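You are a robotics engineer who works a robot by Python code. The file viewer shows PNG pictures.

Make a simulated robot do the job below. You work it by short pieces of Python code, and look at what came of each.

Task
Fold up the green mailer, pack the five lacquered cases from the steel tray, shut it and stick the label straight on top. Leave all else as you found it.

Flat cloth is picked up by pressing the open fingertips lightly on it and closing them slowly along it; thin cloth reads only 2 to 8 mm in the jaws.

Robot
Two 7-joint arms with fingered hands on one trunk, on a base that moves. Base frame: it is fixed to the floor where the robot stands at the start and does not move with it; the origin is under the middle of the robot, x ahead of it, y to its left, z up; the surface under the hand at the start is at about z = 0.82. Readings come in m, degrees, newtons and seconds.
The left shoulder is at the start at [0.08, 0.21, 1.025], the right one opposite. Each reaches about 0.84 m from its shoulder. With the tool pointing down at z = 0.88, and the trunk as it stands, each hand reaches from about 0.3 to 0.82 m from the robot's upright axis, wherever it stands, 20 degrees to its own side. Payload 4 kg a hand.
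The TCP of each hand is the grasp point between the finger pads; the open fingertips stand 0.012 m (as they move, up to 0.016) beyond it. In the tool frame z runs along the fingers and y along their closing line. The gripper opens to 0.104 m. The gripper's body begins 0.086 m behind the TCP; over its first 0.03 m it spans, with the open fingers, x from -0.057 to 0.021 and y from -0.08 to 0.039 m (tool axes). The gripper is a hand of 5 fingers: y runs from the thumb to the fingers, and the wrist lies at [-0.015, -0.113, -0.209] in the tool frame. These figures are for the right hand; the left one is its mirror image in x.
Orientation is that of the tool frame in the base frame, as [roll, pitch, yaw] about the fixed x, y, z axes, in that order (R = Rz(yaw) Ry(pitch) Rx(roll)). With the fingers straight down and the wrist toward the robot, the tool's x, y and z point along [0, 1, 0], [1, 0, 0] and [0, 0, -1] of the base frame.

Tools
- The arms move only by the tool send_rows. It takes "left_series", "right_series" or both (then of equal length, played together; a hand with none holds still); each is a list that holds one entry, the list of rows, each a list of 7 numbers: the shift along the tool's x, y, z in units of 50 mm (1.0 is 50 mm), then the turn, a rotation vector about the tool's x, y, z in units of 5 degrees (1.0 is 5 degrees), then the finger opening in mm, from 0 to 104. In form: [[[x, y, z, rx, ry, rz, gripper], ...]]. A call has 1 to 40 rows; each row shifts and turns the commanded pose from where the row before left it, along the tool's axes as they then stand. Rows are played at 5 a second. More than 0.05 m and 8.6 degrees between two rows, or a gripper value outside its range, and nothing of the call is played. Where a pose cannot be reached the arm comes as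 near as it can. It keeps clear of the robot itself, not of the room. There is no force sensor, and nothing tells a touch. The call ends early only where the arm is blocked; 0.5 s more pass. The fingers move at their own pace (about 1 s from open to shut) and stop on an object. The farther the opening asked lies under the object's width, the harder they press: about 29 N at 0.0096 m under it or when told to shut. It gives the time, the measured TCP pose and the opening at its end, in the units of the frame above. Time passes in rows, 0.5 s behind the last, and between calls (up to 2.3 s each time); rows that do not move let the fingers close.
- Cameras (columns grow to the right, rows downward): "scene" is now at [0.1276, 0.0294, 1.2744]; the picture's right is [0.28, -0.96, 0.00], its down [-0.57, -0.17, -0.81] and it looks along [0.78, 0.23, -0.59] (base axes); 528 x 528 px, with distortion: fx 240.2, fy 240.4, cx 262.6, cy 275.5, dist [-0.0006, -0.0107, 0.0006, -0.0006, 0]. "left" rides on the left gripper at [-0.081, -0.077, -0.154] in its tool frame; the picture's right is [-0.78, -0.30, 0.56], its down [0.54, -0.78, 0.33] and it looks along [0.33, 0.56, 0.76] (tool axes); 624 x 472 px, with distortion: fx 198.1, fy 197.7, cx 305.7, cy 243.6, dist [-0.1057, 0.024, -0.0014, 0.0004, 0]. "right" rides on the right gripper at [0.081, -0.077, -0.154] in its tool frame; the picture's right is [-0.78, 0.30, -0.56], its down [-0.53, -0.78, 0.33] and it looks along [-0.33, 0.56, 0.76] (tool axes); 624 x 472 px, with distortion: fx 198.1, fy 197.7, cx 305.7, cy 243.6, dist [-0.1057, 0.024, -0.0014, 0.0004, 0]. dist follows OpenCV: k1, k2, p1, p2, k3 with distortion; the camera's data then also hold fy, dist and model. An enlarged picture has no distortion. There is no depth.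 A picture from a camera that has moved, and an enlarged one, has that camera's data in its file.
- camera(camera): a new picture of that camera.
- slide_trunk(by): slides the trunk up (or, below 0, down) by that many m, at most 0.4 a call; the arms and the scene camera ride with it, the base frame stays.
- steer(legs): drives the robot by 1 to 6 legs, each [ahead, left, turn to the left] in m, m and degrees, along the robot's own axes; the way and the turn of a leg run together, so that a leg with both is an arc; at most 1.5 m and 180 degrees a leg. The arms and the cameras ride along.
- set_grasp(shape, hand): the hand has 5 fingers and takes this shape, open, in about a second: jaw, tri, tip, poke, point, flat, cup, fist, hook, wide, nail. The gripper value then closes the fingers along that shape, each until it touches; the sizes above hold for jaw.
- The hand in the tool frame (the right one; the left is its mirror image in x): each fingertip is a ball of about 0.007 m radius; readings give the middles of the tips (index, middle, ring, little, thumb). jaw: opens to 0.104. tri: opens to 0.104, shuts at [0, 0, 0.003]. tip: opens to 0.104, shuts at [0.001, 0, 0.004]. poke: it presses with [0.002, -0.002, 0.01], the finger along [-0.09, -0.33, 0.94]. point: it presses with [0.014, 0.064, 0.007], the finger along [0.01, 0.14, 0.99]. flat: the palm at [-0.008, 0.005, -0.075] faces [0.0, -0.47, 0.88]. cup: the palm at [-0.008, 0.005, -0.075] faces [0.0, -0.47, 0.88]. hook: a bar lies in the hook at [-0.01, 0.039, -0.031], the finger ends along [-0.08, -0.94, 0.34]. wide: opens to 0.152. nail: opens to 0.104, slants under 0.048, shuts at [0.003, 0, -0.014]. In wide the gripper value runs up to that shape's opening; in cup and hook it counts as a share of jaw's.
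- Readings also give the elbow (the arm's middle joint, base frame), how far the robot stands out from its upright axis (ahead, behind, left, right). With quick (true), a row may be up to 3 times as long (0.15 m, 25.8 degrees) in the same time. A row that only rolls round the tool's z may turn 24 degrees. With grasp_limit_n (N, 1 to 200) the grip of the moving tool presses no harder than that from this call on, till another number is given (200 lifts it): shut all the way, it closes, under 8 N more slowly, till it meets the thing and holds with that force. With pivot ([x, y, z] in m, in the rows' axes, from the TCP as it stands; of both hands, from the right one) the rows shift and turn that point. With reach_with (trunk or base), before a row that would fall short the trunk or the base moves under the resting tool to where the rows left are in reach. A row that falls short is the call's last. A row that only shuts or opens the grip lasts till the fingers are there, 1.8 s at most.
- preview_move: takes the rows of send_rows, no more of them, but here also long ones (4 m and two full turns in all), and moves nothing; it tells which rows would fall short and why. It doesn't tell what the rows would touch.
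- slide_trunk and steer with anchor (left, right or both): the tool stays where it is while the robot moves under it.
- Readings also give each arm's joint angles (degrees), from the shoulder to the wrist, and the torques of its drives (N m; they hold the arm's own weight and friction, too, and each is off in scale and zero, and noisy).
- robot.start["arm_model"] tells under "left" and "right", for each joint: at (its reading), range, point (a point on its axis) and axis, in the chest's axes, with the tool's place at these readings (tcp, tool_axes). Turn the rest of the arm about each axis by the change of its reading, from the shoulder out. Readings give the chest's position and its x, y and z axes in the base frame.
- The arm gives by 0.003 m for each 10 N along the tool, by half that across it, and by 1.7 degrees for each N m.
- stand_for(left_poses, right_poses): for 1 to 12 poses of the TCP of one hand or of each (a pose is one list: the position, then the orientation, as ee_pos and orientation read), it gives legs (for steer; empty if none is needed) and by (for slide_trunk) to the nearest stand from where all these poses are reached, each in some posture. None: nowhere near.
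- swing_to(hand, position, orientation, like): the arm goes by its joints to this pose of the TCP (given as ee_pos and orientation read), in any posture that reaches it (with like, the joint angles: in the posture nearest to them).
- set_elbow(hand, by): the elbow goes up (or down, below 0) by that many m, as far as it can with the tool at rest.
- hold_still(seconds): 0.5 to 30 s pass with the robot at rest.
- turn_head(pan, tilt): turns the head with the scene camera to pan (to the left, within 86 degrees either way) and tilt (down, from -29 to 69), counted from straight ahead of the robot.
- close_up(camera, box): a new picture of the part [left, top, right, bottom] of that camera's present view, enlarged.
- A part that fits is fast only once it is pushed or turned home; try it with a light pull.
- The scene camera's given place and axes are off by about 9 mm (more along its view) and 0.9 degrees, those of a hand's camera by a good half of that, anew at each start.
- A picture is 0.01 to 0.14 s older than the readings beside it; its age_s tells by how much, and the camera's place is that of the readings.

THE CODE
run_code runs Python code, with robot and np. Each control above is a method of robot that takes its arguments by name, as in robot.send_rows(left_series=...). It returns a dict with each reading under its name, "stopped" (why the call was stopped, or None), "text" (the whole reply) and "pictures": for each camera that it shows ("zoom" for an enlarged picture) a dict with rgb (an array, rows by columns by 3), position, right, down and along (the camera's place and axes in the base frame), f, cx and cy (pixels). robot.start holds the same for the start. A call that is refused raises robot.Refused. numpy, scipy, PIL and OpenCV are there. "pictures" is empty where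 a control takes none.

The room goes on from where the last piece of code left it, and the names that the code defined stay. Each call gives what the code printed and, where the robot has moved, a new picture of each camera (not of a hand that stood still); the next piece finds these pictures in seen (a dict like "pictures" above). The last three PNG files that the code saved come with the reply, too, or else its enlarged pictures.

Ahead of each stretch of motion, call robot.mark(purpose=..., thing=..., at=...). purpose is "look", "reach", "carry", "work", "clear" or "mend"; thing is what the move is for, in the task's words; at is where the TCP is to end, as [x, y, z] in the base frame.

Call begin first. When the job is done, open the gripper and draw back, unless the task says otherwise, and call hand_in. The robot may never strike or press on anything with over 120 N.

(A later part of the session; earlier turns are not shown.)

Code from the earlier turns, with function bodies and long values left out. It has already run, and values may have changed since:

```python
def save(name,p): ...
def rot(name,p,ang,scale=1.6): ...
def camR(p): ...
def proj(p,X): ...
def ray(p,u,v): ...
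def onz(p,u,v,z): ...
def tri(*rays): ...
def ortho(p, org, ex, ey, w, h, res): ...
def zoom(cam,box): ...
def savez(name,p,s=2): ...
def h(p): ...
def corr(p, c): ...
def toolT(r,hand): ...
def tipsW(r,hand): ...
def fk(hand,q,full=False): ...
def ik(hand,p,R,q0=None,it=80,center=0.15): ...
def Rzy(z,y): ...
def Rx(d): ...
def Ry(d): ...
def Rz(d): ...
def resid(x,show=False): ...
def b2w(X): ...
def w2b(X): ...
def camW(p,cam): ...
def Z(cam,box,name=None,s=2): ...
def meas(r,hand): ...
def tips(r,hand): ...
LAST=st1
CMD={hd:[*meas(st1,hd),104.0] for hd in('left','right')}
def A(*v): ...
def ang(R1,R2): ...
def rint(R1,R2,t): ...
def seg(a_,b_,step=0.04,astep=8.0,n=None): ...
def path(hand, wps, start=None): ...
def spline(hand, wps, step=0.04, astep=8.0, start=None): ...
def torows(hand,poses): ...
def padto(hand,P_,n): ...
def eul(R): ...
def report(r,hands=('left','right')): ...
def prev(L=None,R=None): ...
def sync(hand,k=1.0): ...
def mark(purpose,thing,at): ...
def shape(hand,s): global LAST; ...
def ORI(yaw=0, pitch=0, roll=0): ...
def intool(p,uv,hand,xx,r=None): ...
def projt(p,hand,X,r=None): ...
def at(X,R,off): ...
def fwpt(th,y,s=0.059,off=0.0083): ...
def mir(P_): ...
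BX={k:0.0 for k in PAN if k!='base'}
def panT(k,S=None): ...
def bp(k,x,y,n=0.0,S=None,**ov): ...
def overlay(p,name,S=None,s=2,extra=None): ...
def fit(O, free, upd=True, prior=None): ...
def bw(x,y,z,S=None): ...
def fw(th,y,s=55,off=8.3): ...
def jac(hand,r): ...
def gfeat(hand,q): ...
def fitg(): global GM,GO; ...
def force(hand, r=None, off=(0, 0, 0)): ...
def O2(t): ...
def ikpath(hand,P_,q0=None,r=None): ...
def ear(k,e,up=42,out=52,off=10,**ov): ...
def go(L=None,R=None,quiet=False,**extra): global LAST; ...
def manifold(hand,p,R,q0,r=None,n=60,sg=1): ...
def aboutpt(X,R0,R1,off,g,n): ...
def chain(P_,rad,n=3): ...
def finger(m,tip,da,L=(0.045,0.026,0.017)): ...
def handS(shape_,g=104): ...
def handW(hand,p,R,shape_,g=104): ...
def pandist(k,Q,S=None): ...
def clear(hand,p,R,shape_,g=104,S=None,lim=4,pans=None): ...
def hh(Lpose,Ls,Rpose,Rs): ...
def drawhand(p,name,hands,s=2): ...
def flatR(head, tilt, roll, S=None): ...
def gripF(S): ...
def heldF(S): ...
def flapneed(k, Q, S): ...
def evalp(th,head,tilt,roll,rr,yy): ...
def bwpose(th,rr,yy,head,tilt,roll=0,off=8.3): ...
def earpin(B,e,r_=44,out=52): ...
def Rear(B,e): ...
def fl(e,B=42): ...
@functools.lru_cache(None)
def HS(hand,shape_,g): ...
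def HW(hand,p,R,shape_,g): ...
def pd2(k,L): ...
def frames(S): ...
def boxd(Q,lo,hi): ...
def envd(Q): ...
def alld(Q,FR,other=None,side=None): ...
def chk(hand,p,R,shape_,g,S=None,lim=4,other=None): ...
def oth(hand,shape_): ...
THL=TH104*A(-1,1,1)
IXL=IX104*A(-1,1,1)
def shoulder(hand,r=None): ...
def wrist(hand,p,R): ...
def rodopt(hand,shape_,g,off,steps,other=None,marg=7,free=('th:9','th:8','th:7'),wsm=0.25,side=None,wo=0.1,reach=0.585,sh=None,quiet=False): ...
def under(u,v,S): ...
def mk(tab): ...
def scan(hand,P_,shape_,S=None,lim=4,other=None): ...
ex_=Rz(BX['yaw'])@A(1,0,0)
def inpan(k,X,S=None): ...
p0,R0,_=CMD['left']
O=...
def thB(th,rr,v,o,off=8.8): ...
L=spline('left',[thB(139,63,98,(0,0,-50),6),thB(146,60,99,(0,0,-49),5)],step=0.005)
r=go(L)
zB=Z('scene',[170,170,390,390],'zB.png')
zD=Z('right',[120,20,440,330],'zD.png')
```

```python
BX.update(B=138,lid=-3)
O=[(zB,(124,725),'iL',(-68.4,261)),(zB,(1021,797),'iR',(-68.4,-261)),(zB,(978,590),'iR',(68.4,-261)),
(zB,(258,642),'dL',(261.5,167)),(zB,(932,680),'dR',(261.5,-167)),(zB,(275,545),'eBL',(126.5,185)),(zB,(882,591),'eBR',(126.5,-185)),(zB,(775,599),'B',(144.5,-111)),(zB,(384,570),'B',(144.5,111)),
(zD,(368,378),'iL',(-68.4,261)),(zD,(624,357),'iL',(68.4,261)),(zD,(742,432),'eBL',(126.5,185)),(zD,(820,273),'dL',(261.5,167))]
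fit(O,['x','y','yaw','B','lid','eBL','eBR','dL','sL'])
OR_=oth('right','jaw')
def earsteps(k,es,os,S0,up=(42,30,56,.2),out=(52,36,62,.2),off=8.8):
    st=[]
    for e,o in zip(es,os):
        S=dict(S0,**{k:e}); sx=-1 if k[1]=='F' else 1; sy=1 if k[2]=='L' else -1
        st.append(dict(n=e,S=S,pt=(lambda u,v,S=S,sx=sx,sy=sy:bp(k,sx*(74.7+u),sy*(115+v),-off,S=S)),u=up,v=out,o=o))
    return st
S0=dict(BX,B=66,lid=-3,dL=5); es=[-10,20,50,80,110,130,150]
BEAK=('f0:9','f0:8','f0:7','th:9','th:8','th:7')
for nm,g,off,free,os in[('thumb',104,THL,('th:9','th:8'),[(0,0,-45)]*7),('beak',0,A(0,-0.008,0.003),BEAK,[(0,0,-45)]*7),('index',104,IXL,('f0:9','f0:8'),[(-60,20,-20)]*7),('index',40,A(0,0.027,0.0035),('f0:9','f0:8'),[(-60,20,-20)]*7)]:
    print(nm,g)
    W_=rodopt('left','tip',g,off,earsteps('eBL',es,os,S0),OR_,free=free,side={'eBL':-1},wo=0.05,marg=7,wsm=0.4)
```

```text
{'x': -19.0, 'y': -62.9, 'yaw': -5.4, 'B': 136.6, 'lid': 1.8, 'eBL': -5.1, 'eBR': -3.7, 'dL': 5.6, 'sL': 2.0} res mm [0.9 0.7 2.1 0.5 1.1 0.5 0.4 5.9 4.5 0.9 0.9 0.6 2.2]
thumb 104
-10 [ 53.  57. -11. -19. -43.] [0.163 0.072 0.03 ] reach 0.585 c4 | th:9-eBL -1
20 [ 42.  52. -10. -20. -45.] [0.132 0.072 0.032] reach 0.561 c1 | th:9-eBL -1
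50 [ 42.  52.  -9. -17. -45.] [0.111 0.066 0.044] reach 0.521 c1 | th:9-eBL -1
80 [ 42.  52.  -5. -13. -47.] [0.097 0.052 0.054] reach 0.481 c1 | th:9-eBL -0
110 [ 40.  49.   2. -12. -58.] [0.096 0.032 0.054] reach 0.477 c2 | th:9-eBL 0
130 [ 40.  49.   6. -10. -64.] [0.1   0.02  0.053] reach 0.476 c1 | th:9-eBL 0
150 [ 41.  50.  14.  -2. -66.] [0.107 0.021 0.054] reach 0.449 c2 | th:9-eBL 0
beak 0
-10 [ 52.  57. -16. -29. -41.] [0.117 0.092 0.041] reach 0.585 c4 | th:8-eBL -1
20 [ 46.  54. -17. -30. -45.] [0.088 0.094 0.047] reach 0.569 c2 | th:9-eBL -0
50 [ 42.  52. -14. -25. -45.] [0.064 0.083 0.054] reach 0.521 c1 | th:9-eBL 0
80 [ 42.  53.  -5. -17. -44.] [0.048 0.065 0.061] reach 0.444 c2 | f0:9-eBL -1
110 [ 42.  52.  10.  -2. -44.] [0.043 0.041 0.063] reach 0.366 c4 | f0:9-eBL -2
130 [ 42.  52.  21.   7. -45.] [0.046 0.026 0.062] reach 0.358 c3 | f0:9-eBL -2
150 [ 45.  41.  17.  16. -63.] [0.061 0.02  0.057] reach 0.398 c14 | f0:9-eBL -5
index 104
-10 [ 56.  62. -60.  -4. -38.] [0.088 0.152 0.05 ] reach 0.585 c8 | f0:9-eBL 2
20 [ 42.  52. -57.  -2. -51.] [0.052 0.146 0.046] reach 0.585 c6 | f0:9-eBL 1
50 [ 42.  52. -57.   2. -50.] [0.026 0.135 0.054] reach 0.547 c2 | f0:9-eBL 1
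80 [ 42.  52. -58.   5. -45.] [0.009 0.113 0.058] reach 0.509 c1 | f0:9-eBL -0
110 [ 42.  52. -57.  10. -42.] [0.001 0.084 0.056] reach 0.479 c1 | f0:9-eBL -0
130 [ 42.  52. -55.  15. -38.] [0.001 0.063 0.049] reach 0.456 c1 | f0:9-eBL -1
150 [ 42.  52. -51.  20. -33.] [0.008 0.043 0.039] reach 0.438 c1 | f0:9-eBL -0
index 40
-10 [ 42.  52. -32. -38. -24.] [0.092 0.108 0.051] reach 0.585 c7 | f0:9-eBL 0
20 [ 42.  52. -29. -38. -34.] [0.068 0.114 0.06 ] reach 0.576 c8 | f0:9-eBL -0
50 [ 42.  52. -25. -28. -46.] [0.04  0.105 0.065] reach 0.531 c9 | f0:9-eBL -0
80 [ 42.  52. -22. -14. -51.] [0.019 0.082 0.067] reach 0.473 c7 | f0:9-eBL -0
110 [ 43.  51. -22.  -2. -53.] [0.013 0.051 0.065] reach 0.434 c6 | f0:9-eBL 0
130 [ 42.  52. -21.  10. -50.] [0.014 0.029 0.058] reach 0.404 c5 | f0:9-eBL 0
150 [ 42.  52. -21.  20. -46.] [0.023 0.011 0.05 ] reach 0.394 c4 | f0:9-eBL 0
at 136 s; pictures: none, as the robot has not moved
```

```python
S0=dict(BX,B=62,lid=-2,dL=5,eBL=-4)
Wp=rodopt('left','tip',104,THL,earsteps('eBL',[-4],[(0,-10,-45)],S0,up=(50,40,58,.2),out=(52,40,60,.2),off=15),OR_,free=('th:9','th:8'),side={'eBL':-1},wo=0.05,marg=7,reach=0.588)
p0,R0,_=CMD['left']
nB=panT('B',dict(BX,B=140))[0][:,2]
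L1=path('left',[(p0+0.007*nB-A(0.002,0,0),R0,104,0.004)])
L2=spline('left',[thB(122,60,100,(0,0,-50)),thB(95,59,101,(0,-2,-52)),thB(72,58,103,(-2,-6,-53)),thB(58,56,122,(-5,-12,-50),11),Wp[0]],step=0.022,start=L1[-1])
print(len(L1),len(L2)); scan('left',L2[-7:],'tip',S0,4,OR_)
print([q[1] for q in ikpath('left',L2)])
mark('work','back wall of the green mailer',L1[-1][0])
r=go(L1); print(force('left',off=THL),force('right'),inpan('base',tips(r,'left')[4]))
mark('reach','back-left ear of the green mailer',Wp[0][0])
r=go(L2)
zB=Z('scene',[170,170,390,390],'zB.png'); zD=Z('right',[120,20,440,330],'zD.png')
```

```text
-4 [ 50.  52.  -1. -12. -45.] [0.169 0.083 0.031] reach 0.540 c0 | th:9-eBL 5
3 8
0 [0.104 0.033 0.06 ] f3:6-eBL -4 palm:0-dL -11
1 [0.125 0.03  0.062] palm:1-dL -4
2 [0.144 0.025 0.056] th:7-B -3 th:7-eBL -2 th:7-lid -1 th:3-dL -13
3 [0.158 0.028 0.044] th:9-B -1 th:8-eBL -0 th:6-dL 4
[np.float64(0.0), np.float64(0.0), np.float64(0.0), np.float64(0.0), np.float64(0.0), np.float64(0.0), np.float64(0.0), np.float64(0.0)]
left p [0.0755 0.0369 0.0445] err mm [3.  2.1 8.5] rot [-0.8  0.5  0.3] gap 0.0889 q [ 52.  39. -93.  83.  56. -25.  44.] tq [-1.28, 4.71, -2.45, -0.23, -1.11, -2.16, -1.09]
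[ -7.7   1.9 -15.4] [ -0.1   0.7 -17.8] [38.7 98.1 43.5]
left p [0.1696 0.0832 0.0304] err mm [ 0.6  0.5 -0.3] rot [-0.4 -0.2 -0. ] gap 0.0971 q [ 29.  55. -77.  46. 103. -42.   1.] tq [-0.26, 13.85, 2.94, 2.2, 0.45, 0.34, -0.07]
at 140 s; pictures: scene, left, zB.png, zD.png
```

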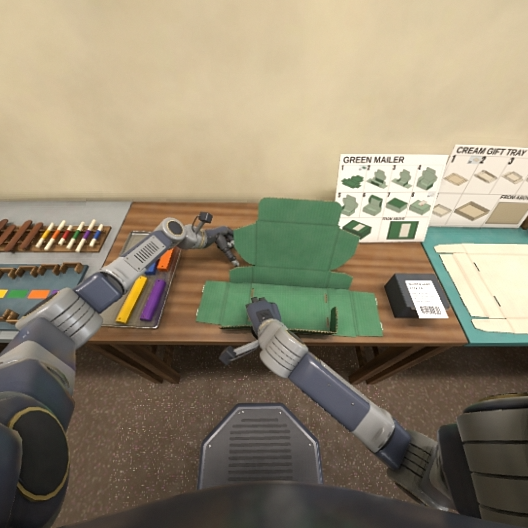

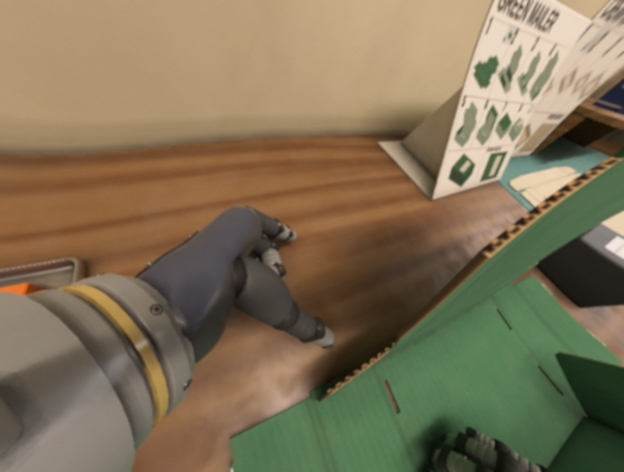

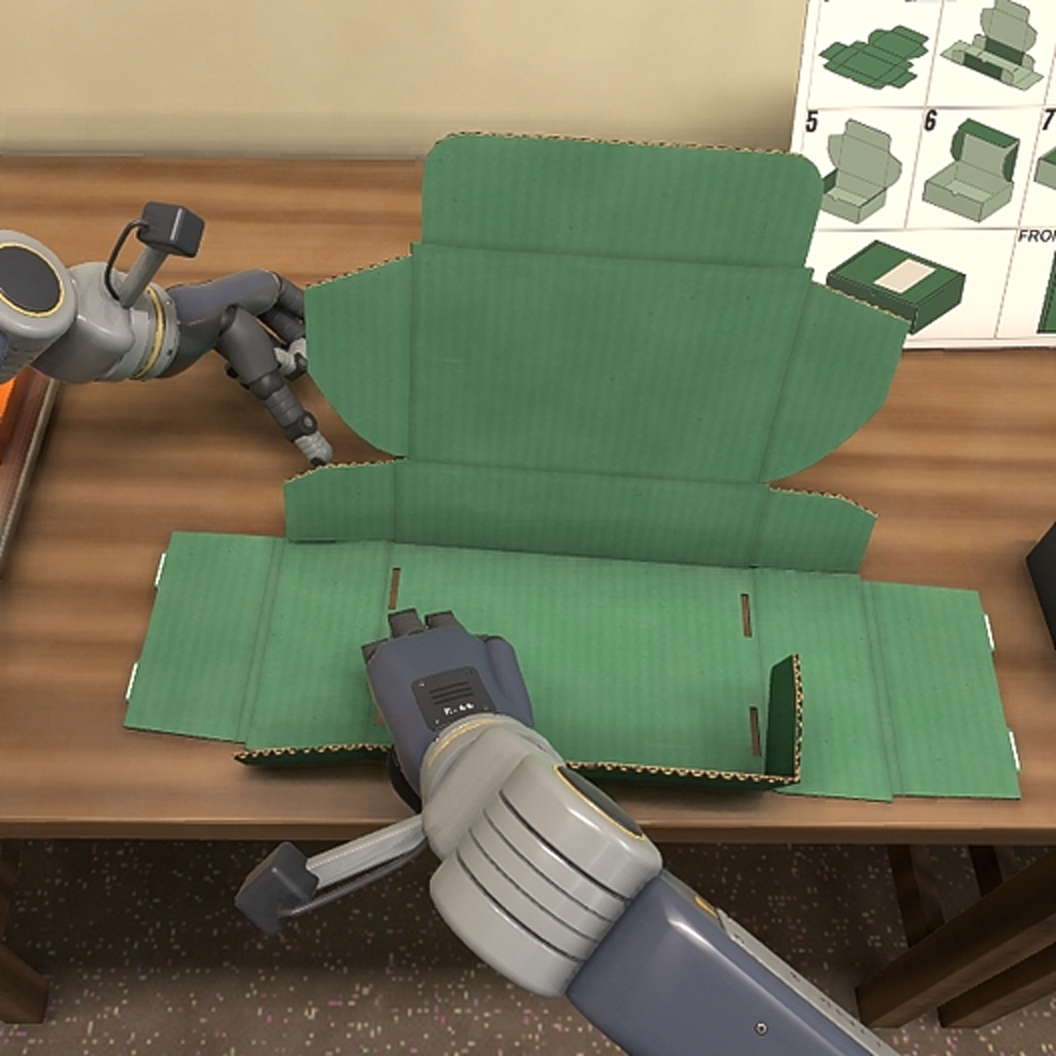

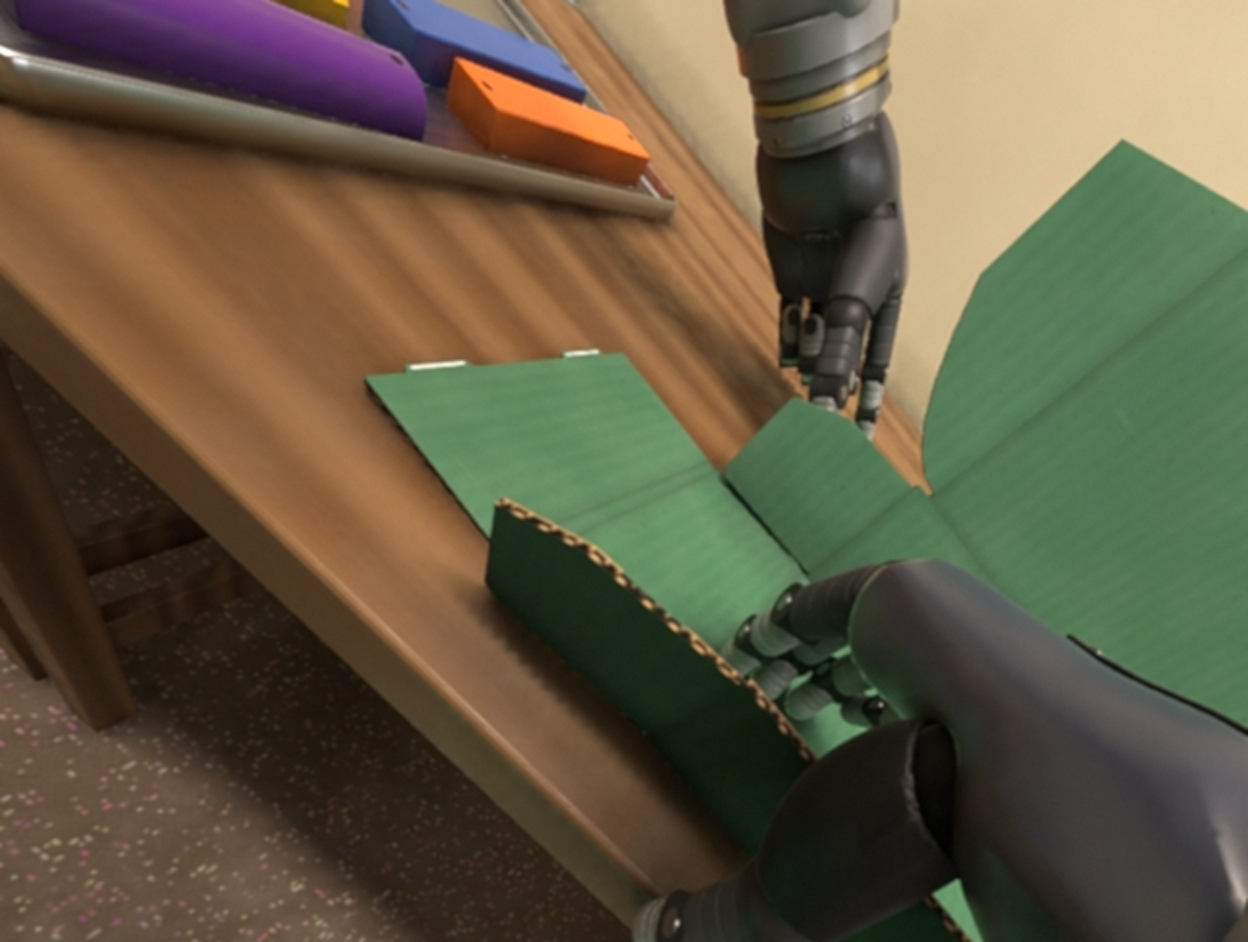

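```python
BX.update(B=75,lid=-2,eBL=8,eBR=0)
O=[(zB,(123,726),'iL',(-68.4,261)),(zB,(173,532),'iL',(68.4,261)),(zB,(1020,798),'iR',(-68.4,-261)),(zB,(978,591),'iR',(68.4,-261)),
(zB,(305,289),'dL',(261.5,167)),(zB,(910,321),'dR',(261.5,-167)),(zB,(285,482),'eBL',(126.5,185)),(zB,(877,516),'eBR',(126.5,-185)),(zB,(765,483),'B',(144.5,-110)),(zB,(404,458),'B',(144.5,110)),(zB,(412,243),'lid',(289.5,107.5)),(zB,(812,268),'lid',(289.5,-107.5)),
(zB,(235,756),'eFL',(-125.4,185)),(zB,(797,778),'F',(-143,-115)),(zB,(795,656),'eFR',(-125.4,-185)),
(zD,(365,377),'iL',(-68.4,261)),(zD,(623,353),'iL',(68.4,261)),(zD,(794,398),'eBL',(126.5,185)),(zD,(1123,141),'dL',(261.5,167)),(zD,(931,494),'B',(144.5,108))]
fit(O,['x','y','yaw','B','lid','eBL','eBR','dL','sL','F','eFL','eFR'])
OR_=oth('right','jaw')
es=[8,30,55,80,105,128,150]
W_=rodopt('left','tip',104,THL,earsteps('eBL',es,[(0,-10,-45)]*3+[(0,-8,-50),(4,-6,-58),(8,-4,-64),(12,0,-66)],dict(BX),up=(44,32,56,.2),out=(52,38,60,.2)),OR_,free=('th:9','th:8'),side={'eBL':-1},wo=0.05,marg=7,wsm=0.4)
```

```text
{'x': -19.3, 'y': -63.5, 'yaw': -5.4, 'B': 73.6, 'lid': -0.7, 'eBL': 7.5, 'eBR': 0.6, 'dL': 3.7, 'sL': 1.2, 'F': 73.8, 'eFL': -7.4, 'eFR': 87.2} res mm [1.1 0.8 0.6 1.8 2.3 1.2 0.8 1.  1.6 0.5 0.8 1.6 0.5 2.3 1.5 0.6 0.8 3.2 1.8 0.4]
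8 [ 44.  52.  -6. -21. -48.] [0.139 0.075 0.032] reach 0.559 c0 | th:9-eBL -1
30 [ 44.  52.  -5. -19. -48.] [0.121 0.076 0.038] reach 0.531 c0 | th:9-eBL -1
55 [ 44.  52.  -4. -18. -47.] [0.102 0.067 0.044] reach 0.504 c0 | th:9-eBL -1
80 [ 44.  52.  -4. -16. -48.] [0.089 0.05  0.049] reach 0.484 c0 | th:9-eBL -0
105 [ 43.  51.   2. -13. -55.] [0.087 0.035 0.052] reach 0.469 c1 | th:9-eBL -0
128 [ 43.  51.   8.  -9. -61.] [0.091 0.024 0.054] reach 0.454 c1 | th:9-eBL 0
150 [ 44.  52.  15.  -0. -64.] [0.099 0.023 0.055] reach 0.433 c1 | th:9-eBL 0
at 140 s; pictures: none, as the robot has not moved
```

```python
es=[8,30,55,80,105,128,152]; ups=[46,46,45,43,38,33,29]
os_=[(0,-14,-46)]*3+[(0,-10,-50),(4,-6,-58),(8,-4,-64),(12,0,-66)]
st=sum([earsteps('eBL',[e],[o],dict(BX),up=(u,u-5,u+8,.3),out=(53,40,60,.3)) for e,o,u in zip(es,os_,ups)],[])
W_=rodopt('left','tip',104,THL,st,OR_,free=('th:9','th:8'),side={'eBL':-1},wo=0.06,marg=7,wsm=0.4)
L=spline('left',W_,step=0.014); print(len(L))
mark('work','back-left ear of the green mailer',W_[-1][0])
r=go(L); print(force('left',off=THL),force('right'),inpan('B',tips(r,'left')[4]))
zB=Z('scene',[170,170,390,390],'zB.png'); zD=Z('right',[120,20,440,330],'zD.png')
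```

```text
8 [ 46.  53.  -4. -21. -48.] [0.14  0.077 0.033] reach 0.557 c0 | th:9-eBL -1
30 [ 46.  53.  -3. -20. -48.] [0.121 0.077 0.039] reach 0.529 c0 | th:9-eBL -1
55 [ 45.  53.  -3. -19. -47.] [0.102 0.068 0.045] reach 0.503 c0 | th:9-eBL -1
80 [ 43.  53.  -2. -17. -48.] [0.088 0.051 0.048] reach 0.482 c0 | th:9-eBL -0
105 [ 38.  53.   2. -14. -54.] [0.083 0.034 0.046] reach 0.467 c1 | th:9-eBL -0
128 [ 33.  52.   7.  -8. -57.] [0.087 0.024 0.044] reach 0.449 c1 | th:9-eBL 0
152 [ 29.  52.  16.   1. -62.] [0.096 0.023 0.041] reach 0.433 c2 | th:9-eBL 0
12
left p [0.0958 0.0241 0.0438] err mm [-0.2  1.   3.2] rot [-0.2 -0.3 -0.1] gap 0.1008 q [ 52.  18. -81.  81.  36. -17.  52.] tq [-0.29, 4.36, 1.17, 4.41, -0.08, 1.16, -0.12]
[ 2.3 -1.8 -4.1] [  2.4   1.5 -18.4] [108.1  74.   33.6]
at 143 s; pictures: scene, left, zB.png, zD.png
```

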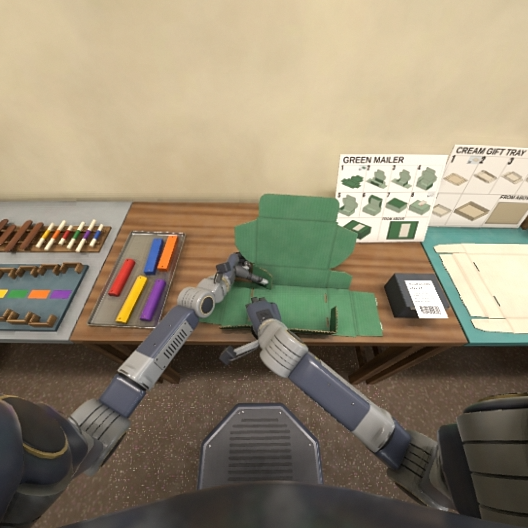

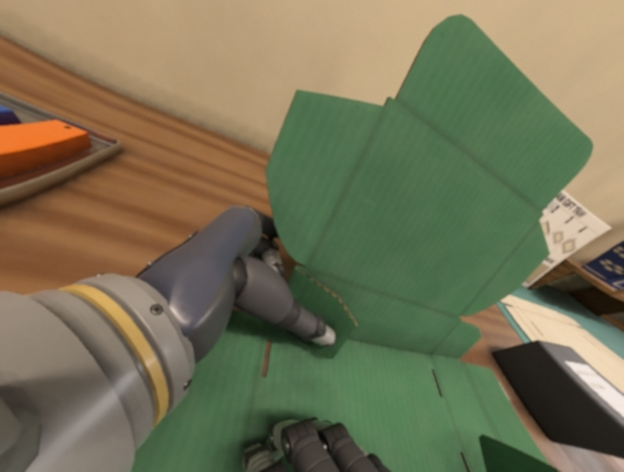

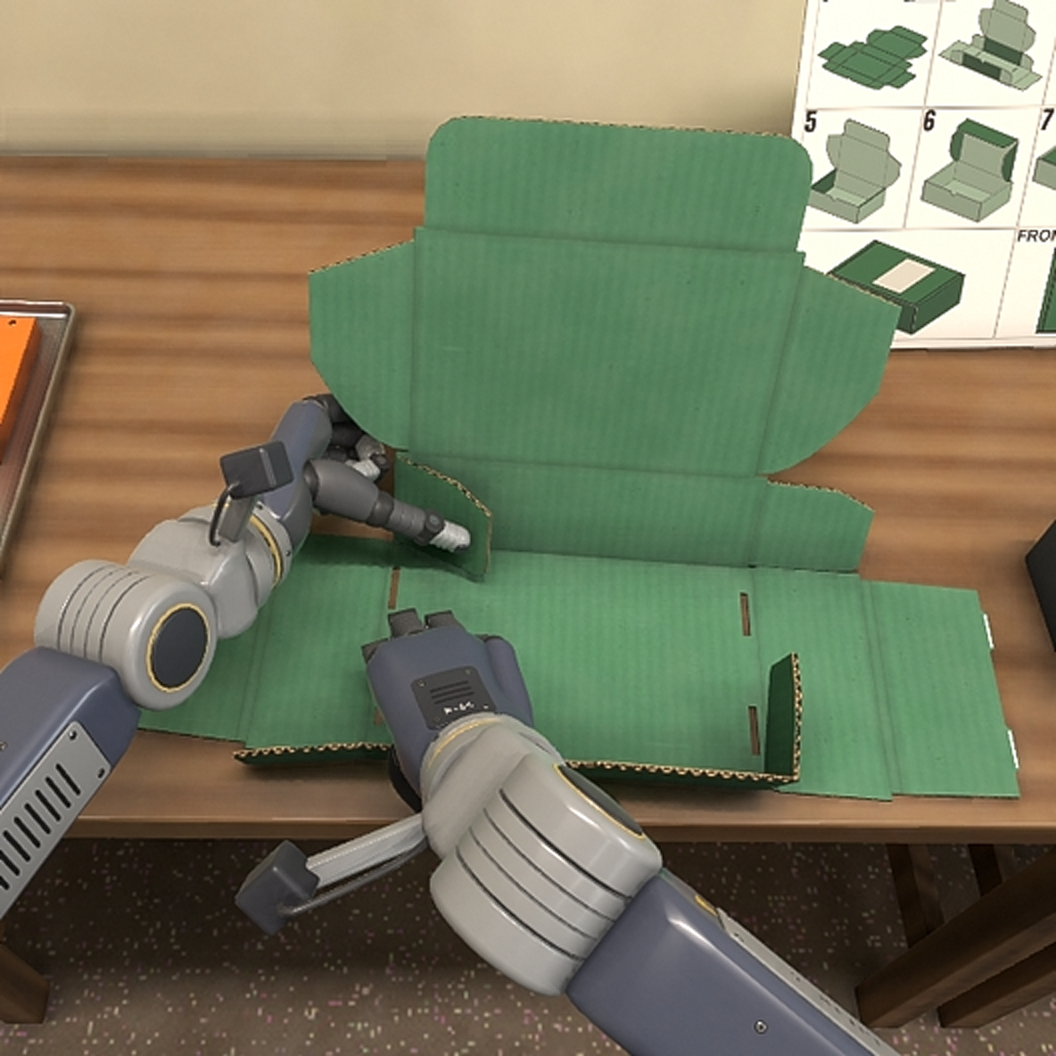

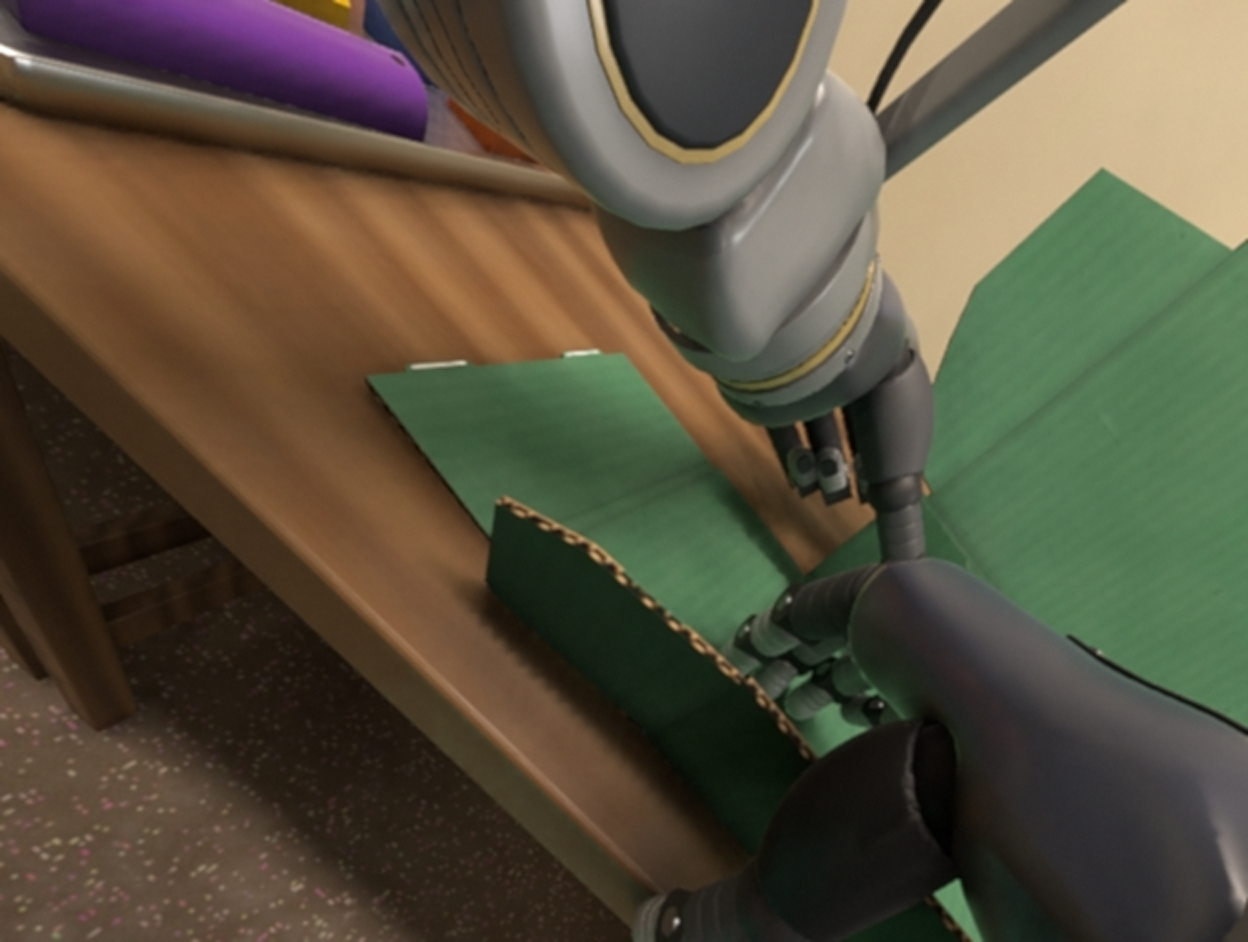

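```python
BX.update(B=66,eBL=142)
O=[(zB,(1019,797),'iR',(-68.4,-261)),(zB,(977,591),'iR',(68.4,-261)),
(zB,(308,273),'dL',(261.5,167)),(zB,(897,308),'dR',(261.5,-167)),(zB,(873,510),'eBR',(126.5,-185)),(zB,(762,475),'B',(144.5,-110)),(zB,(415,228),'lid',(289.5,107.5)),(zB,(804,253),'lid',(289.5,-107.5)),
(zB,(491,517),'eBL',(126.5,185)),(zB,(486,579),'eBL',(79,184)),(zB,(235,756),'eFL',(-125.4,185)),(zB,(797,777),'F',(-143,-115)),
(zD,(367,377),'iL',(-68.4,261)),(zD,(624,353),'iL',(68.4,261)),(zD,(1103,170),'dL',(261.5,167))]
fit(O,['x','y','yaw','B','lid','eBL','dL','sL'])
st=[]
for th in(64,76,89):
    S=dict(BX,B=th,eBL=88); st.append(dict(n=th,S=S,pt=(lambda u,v,S=S:bp('B',74.7+u,v,-8.3,S=S)),u=(50,40,60,.2),v=(100,92,106,.3),o=(-45,0,-45)))
for g in(104,70):
    off=A(-0.001,0.007+0.0507*g/104,0.003)
    Wb=rodopt('left','tip',g,off,st,OR_,free=('f0:9','f0:8'),side={'B':-1,'lid':-1,'dL':-1},wo=0.05,marg=6,wsm=0.4)
print('front ear')
RF=ORI(BX['yaw']+7,8,0); pF=bp('F',-74.7-38,-10,0); ORp=HW('right',pF,RF,'jaw',2)
S0=dict(BX,B=73,eBL=85)
for g in (104,40):
    off=A(-0.001,0.007+0.0507*g/104,0.003)
    Wf=rodopt('left','tip',g,off,earsteps('eFL',[-8,20,50,80,110,130,150],[(-75,20,-10)]*7,S0),ORp,free=('f0:9','f0:8'),side={'eFL':-1},wo=0.05,marg=7,wsm=0.4)
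    print([q[0].tolist() for q in ikpath('left',Wf)])
prev(None,path('right',[(CMD['right'][0]+A(0,0,0.04),None,None),(pF,RF,60)]))
print(ikpath('right',[(pF,RF,0)]))
```

```text
{'x': -19.4, 'y': -63.5, 'yaw': -5.2, 'B': 69.0, 'lid': -2.0, 'eBL': 149.9, 'dL': 4.6, 'sL': 2.0} res mm [0.5 1.5 0.5 3.2 1.6 2.2 0.3 1.3 0.9 1.7 0.4 1.9 0.2 0.6 1.4]
64 [ 49.  98. -13. -41. -56.] [0.06  0.067 0.065] reach 0.585 c9 | f0:9-B 1
76 [ 50. 100. -19. -39. -54.] [0.054 0.072 0.07 ] reach 0.585 c4 | f0:9-B 1
89 [ 50. 100. -23. -33. -53.] [0.041 0.072 0.071] reach 0.560 c2 | f0:9-B 1
64 [ 50. 100. -29. -22. -57.] [0.069 0.058 0.052] reach 0.585 c3 | f0:9-B 1
76 [ 50. 100. -33. -21. -57.] [0.061 0.06  0.057] reach 0.580 c1 | f0:9-B 0
89 [ 50. 100. -35. -18. -55.] [0.049 0.061 0.06 ] reach 0.559 c1 | f0:9-B 0
front ear
-8 [ 42.  52. -46.  41.  30.] [-0.124  0.156  0.008] reach 0.351 c4 | f0:9-eFL -0
20 [ 43.  50. -39.  36.  20.] [-0.112  0.148  0.016] reach 0.323 c5 | f0:9-eFL -1
50 [ 50.  54. -55.  26.  25.] [-0.081  0.147  0.04 ] reach 0.299 c9 | f0:9-eFL -1
80 [ 48.  53. -65.  25.  13.] [-0.064  0.123  0.041] reach 0.331 c7 | f0:9-eFL -1
110 [ 45.  52. -71.  23.  -3.] [-0.065  0.096  0.04 ] reach 0.365 c4 | f0:9-eFL -0
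130 [ 43.  52. -75.  21. -12.] [-0.071  0.08   0.038] reach 0.390 c1 | f0:9-eFL 0
150 [ 42.  52. -78.  20. -18.] [-0.082  0.069  0.036] reach 0.405 c1 | f0:9-eFL 0
[[107.0, 53.0, -147.0, 99.0, -1.0, 25.0, -0.0], [107.0, 52.0, -147.0, 107.0, 21.0, 8.0, -11.0], [100.0, 55.0, -143.0, 113.0, 18.0, -2.0, -13.0], [71.0, 71.0, -136.0, 106.0, 31.0, 8.0, 6.0], [53.0, 80.0, -137.0, 98.0, 25.0, 18.0, 39.0], [47.0, 80.0, -135.0, 91.0, 6.0, 25.0, 65.0], [46.0, 76.0, -131.0, 88.0, -12.0, 31.0, 85.0]]
-8 [ 42.  52. -73.  28.  50.] [-0.105  0.136  0.032] reach 0.332 c5 | f0:9-eFL 0
20 [ 42.  52. -76.  33.  49.] [-0.077  0.135  0.038] reach 0.361 c5 | f0:9-eFL -0
50 [ 42.  52. -82.  42.  46.] [-0.05   0.119  0.042] reach 0.414 c6 | f0:9-eFL -0
80 [ 42.  52. -87.  49.  36.] [-0.036  0.092  0.043] reach 0.464 c6 | f0:9-eFL -0
110 [ 43.  52. -94.  53.  25.] [-0.036  0.062  0.04 ] reach 0.502 c6 | f0:9-eFL -0
130 [  46.   53. -100.   53.   14.] [-0.046  0.045  0.041] reach 0.514 c5 | f0:9-eFL -0
150 [  47.   53. -103.   46.   -1.] [-0.062  0.035  0.04 ] reach 0.500 c6 | f0:9-eFL 0
[[107.0, 53.0, -147.0, 105.0, -24.0, 21.0, -5.0], [93.0, 56.0, -139.0, 98.0, -12.0, 29.0, -7.0], [80.0, 54.0, -128.0, 85.0, -17.0, 46.0, 5.0], [67.0, 48.0, -114.0, 71.0, -25.0, 63.0, 21.0], [53.0, 44.0, -102.0, 59.0, -29.0, 75.0, 35.0], [45.0, 44.0, -96.0, 55.0, -32.0, 79.0, 47.0], [45.0, 45.0, -96.0, 60.0, -39.0, 74.0, 66.0]]
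every row is in reach
right fingertips at the last pose, as now bent (base frame): [[0.721, 0.224, 0.863], [0.716, 0.208, 0.863], [0.71, 0.192, 0.866], [0.703, 0.18, 0.882], [0.628, 0.251, 0.85]]
[(array([-65., -22.,  19., 122., -26., -70.,  49.]), np.float64(0.0), np.float64(0.0))]
at 143 s; pictures: scene
```

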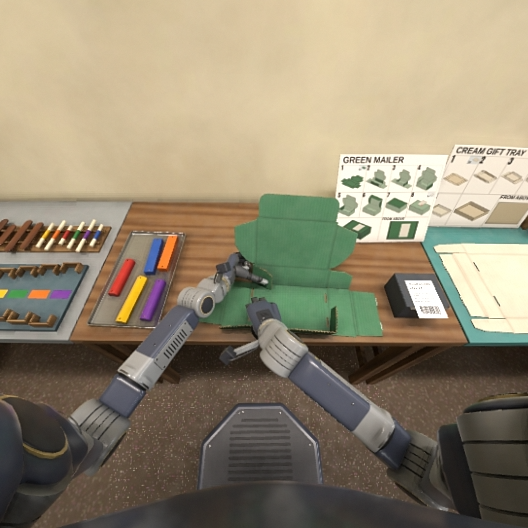

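```python
S0=dict(BX,B=70,eBL=85)
for o in[(0,25,-40),(-30,25,-30),(-45,10,-20),(-60,25,0),(-90,15,0)]:
    print(o)
    Wf=rodopt('left','tip',104,THL,earsteps('eFL',[-8,20,50,80,110,130,150],[o]*7,S0),ORp,free=('th:9','th:8'),side={'eFL':-1},wo=0.05,marg=7,wsm=0.5)
    print([q[0].astype(int).tolist() for q in ikpath('left',Wf)])
```

```text
(0, 25, -40)
-8 [ 42.  52.  18.  55. -52.] [-0.087  0.157  0.069] reach 0.376 c2 | th:9-eFL 0
20 [ 42.  52.  16.  52. -51.] [-0.058  0.155  0.076] reach 0.363 c2 | th:9-eFL -0
50 [ 42.  52.  14.  49. -50.] [-0.031  0.139  0.082] reach 0.356 c1 | th:9-eFL -1
80 [ 42.  52.  12.  46. -49.] [-0.014  0.113  0.085] reach 0.354 c1 | th:9-eFL -1
110 [ 42.  52.   7.  39. -52.] [-0.005  0.08   0.081] reach 0.346 c2 | th:9-eFL -1
130 [ 42.  52.   1.  31. -53.] [-0.005  0.055  0.075] reach 0.343 c2 | th:9-eFL -1
150 [ 44.  53.  -8.  24. -50.] [-0.011  0.027  0.071] reach 0.341 c2 | th:9-eFL -1
[[14, -40, -28, 95, 36, 48, 7], [13, -37, -26, 98, 40, 38, 2], [15, -33, -28, 100, 44, 31, -5], [19, -31, -33, 100, 49, 24, -11], [20, -28, -31, 102, 52, 7, -12], [22, -25, -29, 103, 52, -10, -11], [24, -18, -30, 103, 47, -29, -8]]
(-30, 25, -30)
-8 [ 42.  52.  -8.  72. -28.] [-0.085  0.134  0.088] reach 0.392 c3 | th:9-eFL 0
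20 [ 42.  52. -10.  67. -28.] [-0.055  0.131  0.094] reach 0.374 c3 | th:9-eFL 0
50 [ 42.  52. -12.  63. -29.] [-0.028  0.115  0.099] reach 0.363 c2 | th:9-eFL -0
80 [ 42.  52. -16.  59. -31.] [-0.011  0.09   0.101] reach 0.359 c2 | th:9-eFL -1
110 [ 42.  52. -22.  53. -36.] [-0.004  0.058  0.096] reach 0.355 c2 | th:9-eFL -1
130 [ 42.  52. -26.  46. -40.] [-0.006  0.035  0.089] reach 0.355 c2 | th:9-eFL -1
150 [ 42.  52. -31.  38. -42.] [-0.015  0.014  0.08 ] reach 0.359 c2 | th:9-eFL -1
[[38, 35, -147, 85, -72, -115, 151], [34, 48, -147, 93, -66, -113, 150], [66, 42, -147, 98, -85, -78, 148], [67, 44, -146, 99, -82, -68, 154], [69, 44, -140, 100, -81, -50, 157], [73, 42, -135, 100, -82, -31, 159], [83, 33, -128, 99, -66, -3, 135]]
(-45, 10, -20)
-8 [ 42.  52. -42.  53.  33.] [-0.098  0.068  0.078] reach 0.326 c6 | th:9-eFL 1
20 [ 42.  52. -45.  57.  31.] [-0.077  0.069  0.088] reach 0.339 c7 | th:9-eFL 1
50 [ 42.  52. -50.  62.  26.] [-0.059  0.061  0.1  ] reach 0.366 c8 | th:9-eFL 0
80 [ 42.  52. -56.  66.  17.] [-0.047  0.045  0.109] reach 0.396 c8 | th:9-eFL 0
110 [ 42.  52. -65.  67.   5.] [-0.042  0.023  0.112] reach 0.418 c9 | th:9-eFL -0
130 [ 42.  52. -71.  63.  -6.] [-0.041  0.007  0.109] reach 0.424 c8 | th:9-eFL -1
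150 [ 42.  52. -75.  56. -16.] [-0.045 -0.011  0.1  ] reach 0.423 c6 | th:9-eFL -1
[[107, 43, -147, 106, -3, 20, -7], [107, 41, -147, 103, -1, 26, -9], [88, 46, -141, 97, 21, 37, -17], [76, 47, -134, 90, 20, 45, -2], [68, 46, -127, 84, 14, 48, 19], [63, 46, -122, 83, 8, 45, 38], [57, 49, -119, 83, 2, 39, 56]]
(-60, 25, 0)
-8 [ 42.  52. -59.  41.  42.] [-0.107  0.059  0.067] reach 0.310 c3 | th:9-eFL 0
20 [ 42.  52. -62.  45.  42.] [-0.087  0.06   0.076] reach 0.325 c3 | th:9-eFL 1
50 [ 42.  52. -67.  52.  40.] [-0.073  0.051  0.088] reach 0.358 c4 | th:9-eFL 1
80 [ 42.  52. -73.  60.  35.] [-0.067  0.036  0.099] reach 0.400 c5 | th:9-eFL 0
110 [ 42.  52. -81.  66.  26.] [-0.067  0.019  0.106] reach 0.443 c7 | th:9-eFL 0
130 [ 42.  52. -89.  69.  17.] [-0.07   0.008  0.108] reach 0.471 c6 | th:9-eFL -0
150 [ 42.  52. -96.  68.   6.] [-0.075 -0.004  0.107] reach 0.488 c7 | th:9-eFL -0
[[91, 50, -147, 110, 36, 13, -50], [83, 54, -146, 107, 42, 23, -52], [71, 59, -140, 99, 30, 34, -30], [65, 57, -132, 89, 13, 47, -5], [59, 50, -121, 77, -2, 62, 17], [53, 44, -110, 69, -11, 71, 34], [47, 42, -102, 64, -17, 75, 50]]
(-90, 15, 0)
-8 [ 42.  52. -93.  13.  46.] [-0.12   0.054  0.048] reach 0.285 c3 | th:9-eFL 0
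20 [ 42.  52. -97.  18.  48.] [-0.104  0.056  0.058] reach 0.308 c4 | th:9-eFL 0
50 [  42.   52. -102.   25.   49.] [-0.09   0.049  0.069] reach 0.344 c5 | th:9-eFL 1
80 [  42.   52. -108.   35.   48.] [-0.086  0.035  0.079] reach 0.393 c6 | th:9-eFL 1
110 [  42.   52. -115.   44.   42.] [-0.09   0.02   0.088] reach 0.446 c7 | th:9-eFL 0
130 [  42.   52. -120.   51.   35.] [-0.096  0.011  0.093] reach 0.483 c6 | th:9-eFL 0
150 [  42.   52. -125.   56.   26.] [-0.103  0.003  0.097] reach 0.512 c7 | th:9-eFL 0
[[77, 56, -143, 116, -4, -8, -14], [70, 63, -138, 111, -2, 7, -11], [64, 66, -133, 103, -8, 23, -2], [59, 63, -124, 91, -20, 45, 12], [49, 56, -111, 76, -28, 68, 23], [40, 52, -102, 65, -30, 82, 31], [30, 51, -97, 56, -29, 92, 39]]
at 143 s; pictures: none, as the robot has not moved
```

```python
def scan2(L,R,sl,sr,S=None,lim=5):
    n=max(len(L or []),len(R or []))
    L_=padto('left',L,n) if L else [(*meas(LAST,'left'),CMD['left'][2])]*n; R_=padto('right',R,n) if R else [(*meas(LAST,'right'),CMD['right'][2])]*n
    for i,(a,b) in enumerate(zip(L_,R_)):
        Si=S(i) if callable(S) else S
        ca=chk('left',a[0],a[1],sl,a[2],Si,lim) if L else ''; cb=chk('right',b[0],b[1],sr,b[2],Si,lim) if R else ''; d=hh(a,sl,b,sr)
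        if ca or cb or d<25: print(i,'L',a[0].round(3),ca,'| R',b[0].round(3),cb,'| hh',d)
S0=dict(BX,B=70,eBL=87)
def thE(e,up,out,off,o):
    R=ORI(*o); return (at(ear('eBL',e,up,out,off,B=70),R,THL),R,104)
Re=ORI(-80,12,8); pre=at(ear('eFL',-8,50,46,26),Re,IXL); print(pre)
L=spline('left',[thE(120,34,52,9,(6,-6,-57)),thE(88,40,52,13,(0,-10,-50)),(A(0.072,0.105,0.075),ORI(-15,-5,-40),104),(A(0.0,0.165,0.112),ORI(-48,5,-15),104),(pre+A(-0.002,0,0.05),Re,104),(pre,Re,104)],step=0.035)
p0,R0,g0=CMD['right']
RF=ORI(BX['yaw']+7,11,0); pF=bp('F',-74.7-38,-10,0)
Rr=[tuple(CMD['right'])]*4+spline('right',[(p0+A(-0.004,-0.002,0.03),R0,78),(pF+A(0,0.05,0.006),rint(R0,RF,.6),62),(pF,RF,40)],step=0.025)
print(len(L),len(Rr)); scan2(L,Rr,'tip','jaw',S0); prev(L,Rr)
print([q[0].astype(int).tolist() for q in ikpath('left',L)][::4])
```

```text
[-0.1315  0.1604  0.0325]
17 10
0 L [0.091 0.025 0.045] th:4-eBL -10 | R [-0.084  0.031 -0.003] f1:8-base -8 th:1-F -9 f0:8-sL -1 f1:9-table -10 | hh 47
1 L [0.088 0.031 0.049] th:5-eBL -7 | R [-0.084  0.031 -0.003] f1:8-base -8 th:1-F -9 f0:8-sL -1 f1:9-table -10 | hh 46
2 L [0.09  0.043 0.051] th:8-eBL -8 | R [-0.084  0.031 -0.003] f1:8-base -8 th:1-F -9 f0:8-sL -1 f1:9-table -10 | hh 49
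3 L [0.09  0.063 0.054]  | R [-0.084  0.031 -0.003] f1:8-base -8 th:1-F -9 f0:8-sL -1 f1:9-table -10 | hh 53
4 L [0.08  0.091 0.067]  | R [-0.086  0.03   0.021] th:3-F 2 | hh 63
every row is in reach
left fingertips at the last pose, as now bent (base frame): [[0.718, 0.4, 0.863], [0.735, 0.468, 0.899], [0.751, 0.47, 0.91], [0.762, 0.47, 0.917], [0.742, 0.511, 0.839]]
right fingertips at the last pose, as now bent (base frame): [[0.721, 0.224, 0.866], [0.716, 0.208, 0.866], [0.71, 0.192, 0.869], [0.702, 0.18, 0.884], [0.629, 0.251, 0.848]]
[[52, 29, -88, 80, 54, -19, 45], [47, 43, -74, 76, 78, -52, 10], [59, 45, -73, 90, 76, -69, -14], [85, 39, -92, 112, 76, -72, -42], [88, 62, -126, 111, 95, -36, -74]]
at 143 s; pictures: scene
```

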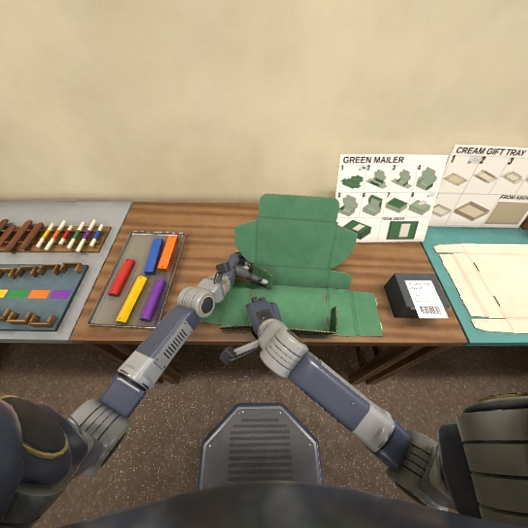

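```python
mark('reach','front-left ear and front wall of the green mailer',pre)
r=go(L,Rr)
zB=Z('scene',[170,170,390,390],'zB.png'); zD=Z('right',[120,20,500,380],'zD.png'); zL=Z('left',[100,60,540,440],'zL.png')
```

```text
left p [-0.1324  0.1611  0.0342] err mm [-0.9  0.7  1.7] rot [-0.3  0.1  0.1] gap 0.1014 q [  95.   56. -124.  112.   89.  -45.  -73.] tq [0.44, 6.23, 2.33, 2.88, 0.51, 0.26, -0.09]
right p [-0.1032 -0.0653  0.0404] err mm [2.1 0.3 1.9] rot [-0.1  0.1  0.1] gap 0.0383 q [-81. -28.  28. 122. -28. -71.  61.] tq [0.81, 1.21, 2.92, 6.41, -1.04, 0.45, -0.03]
at 148 s; pictures: scene, right, left, zB.png, zD.png, zL.png
```

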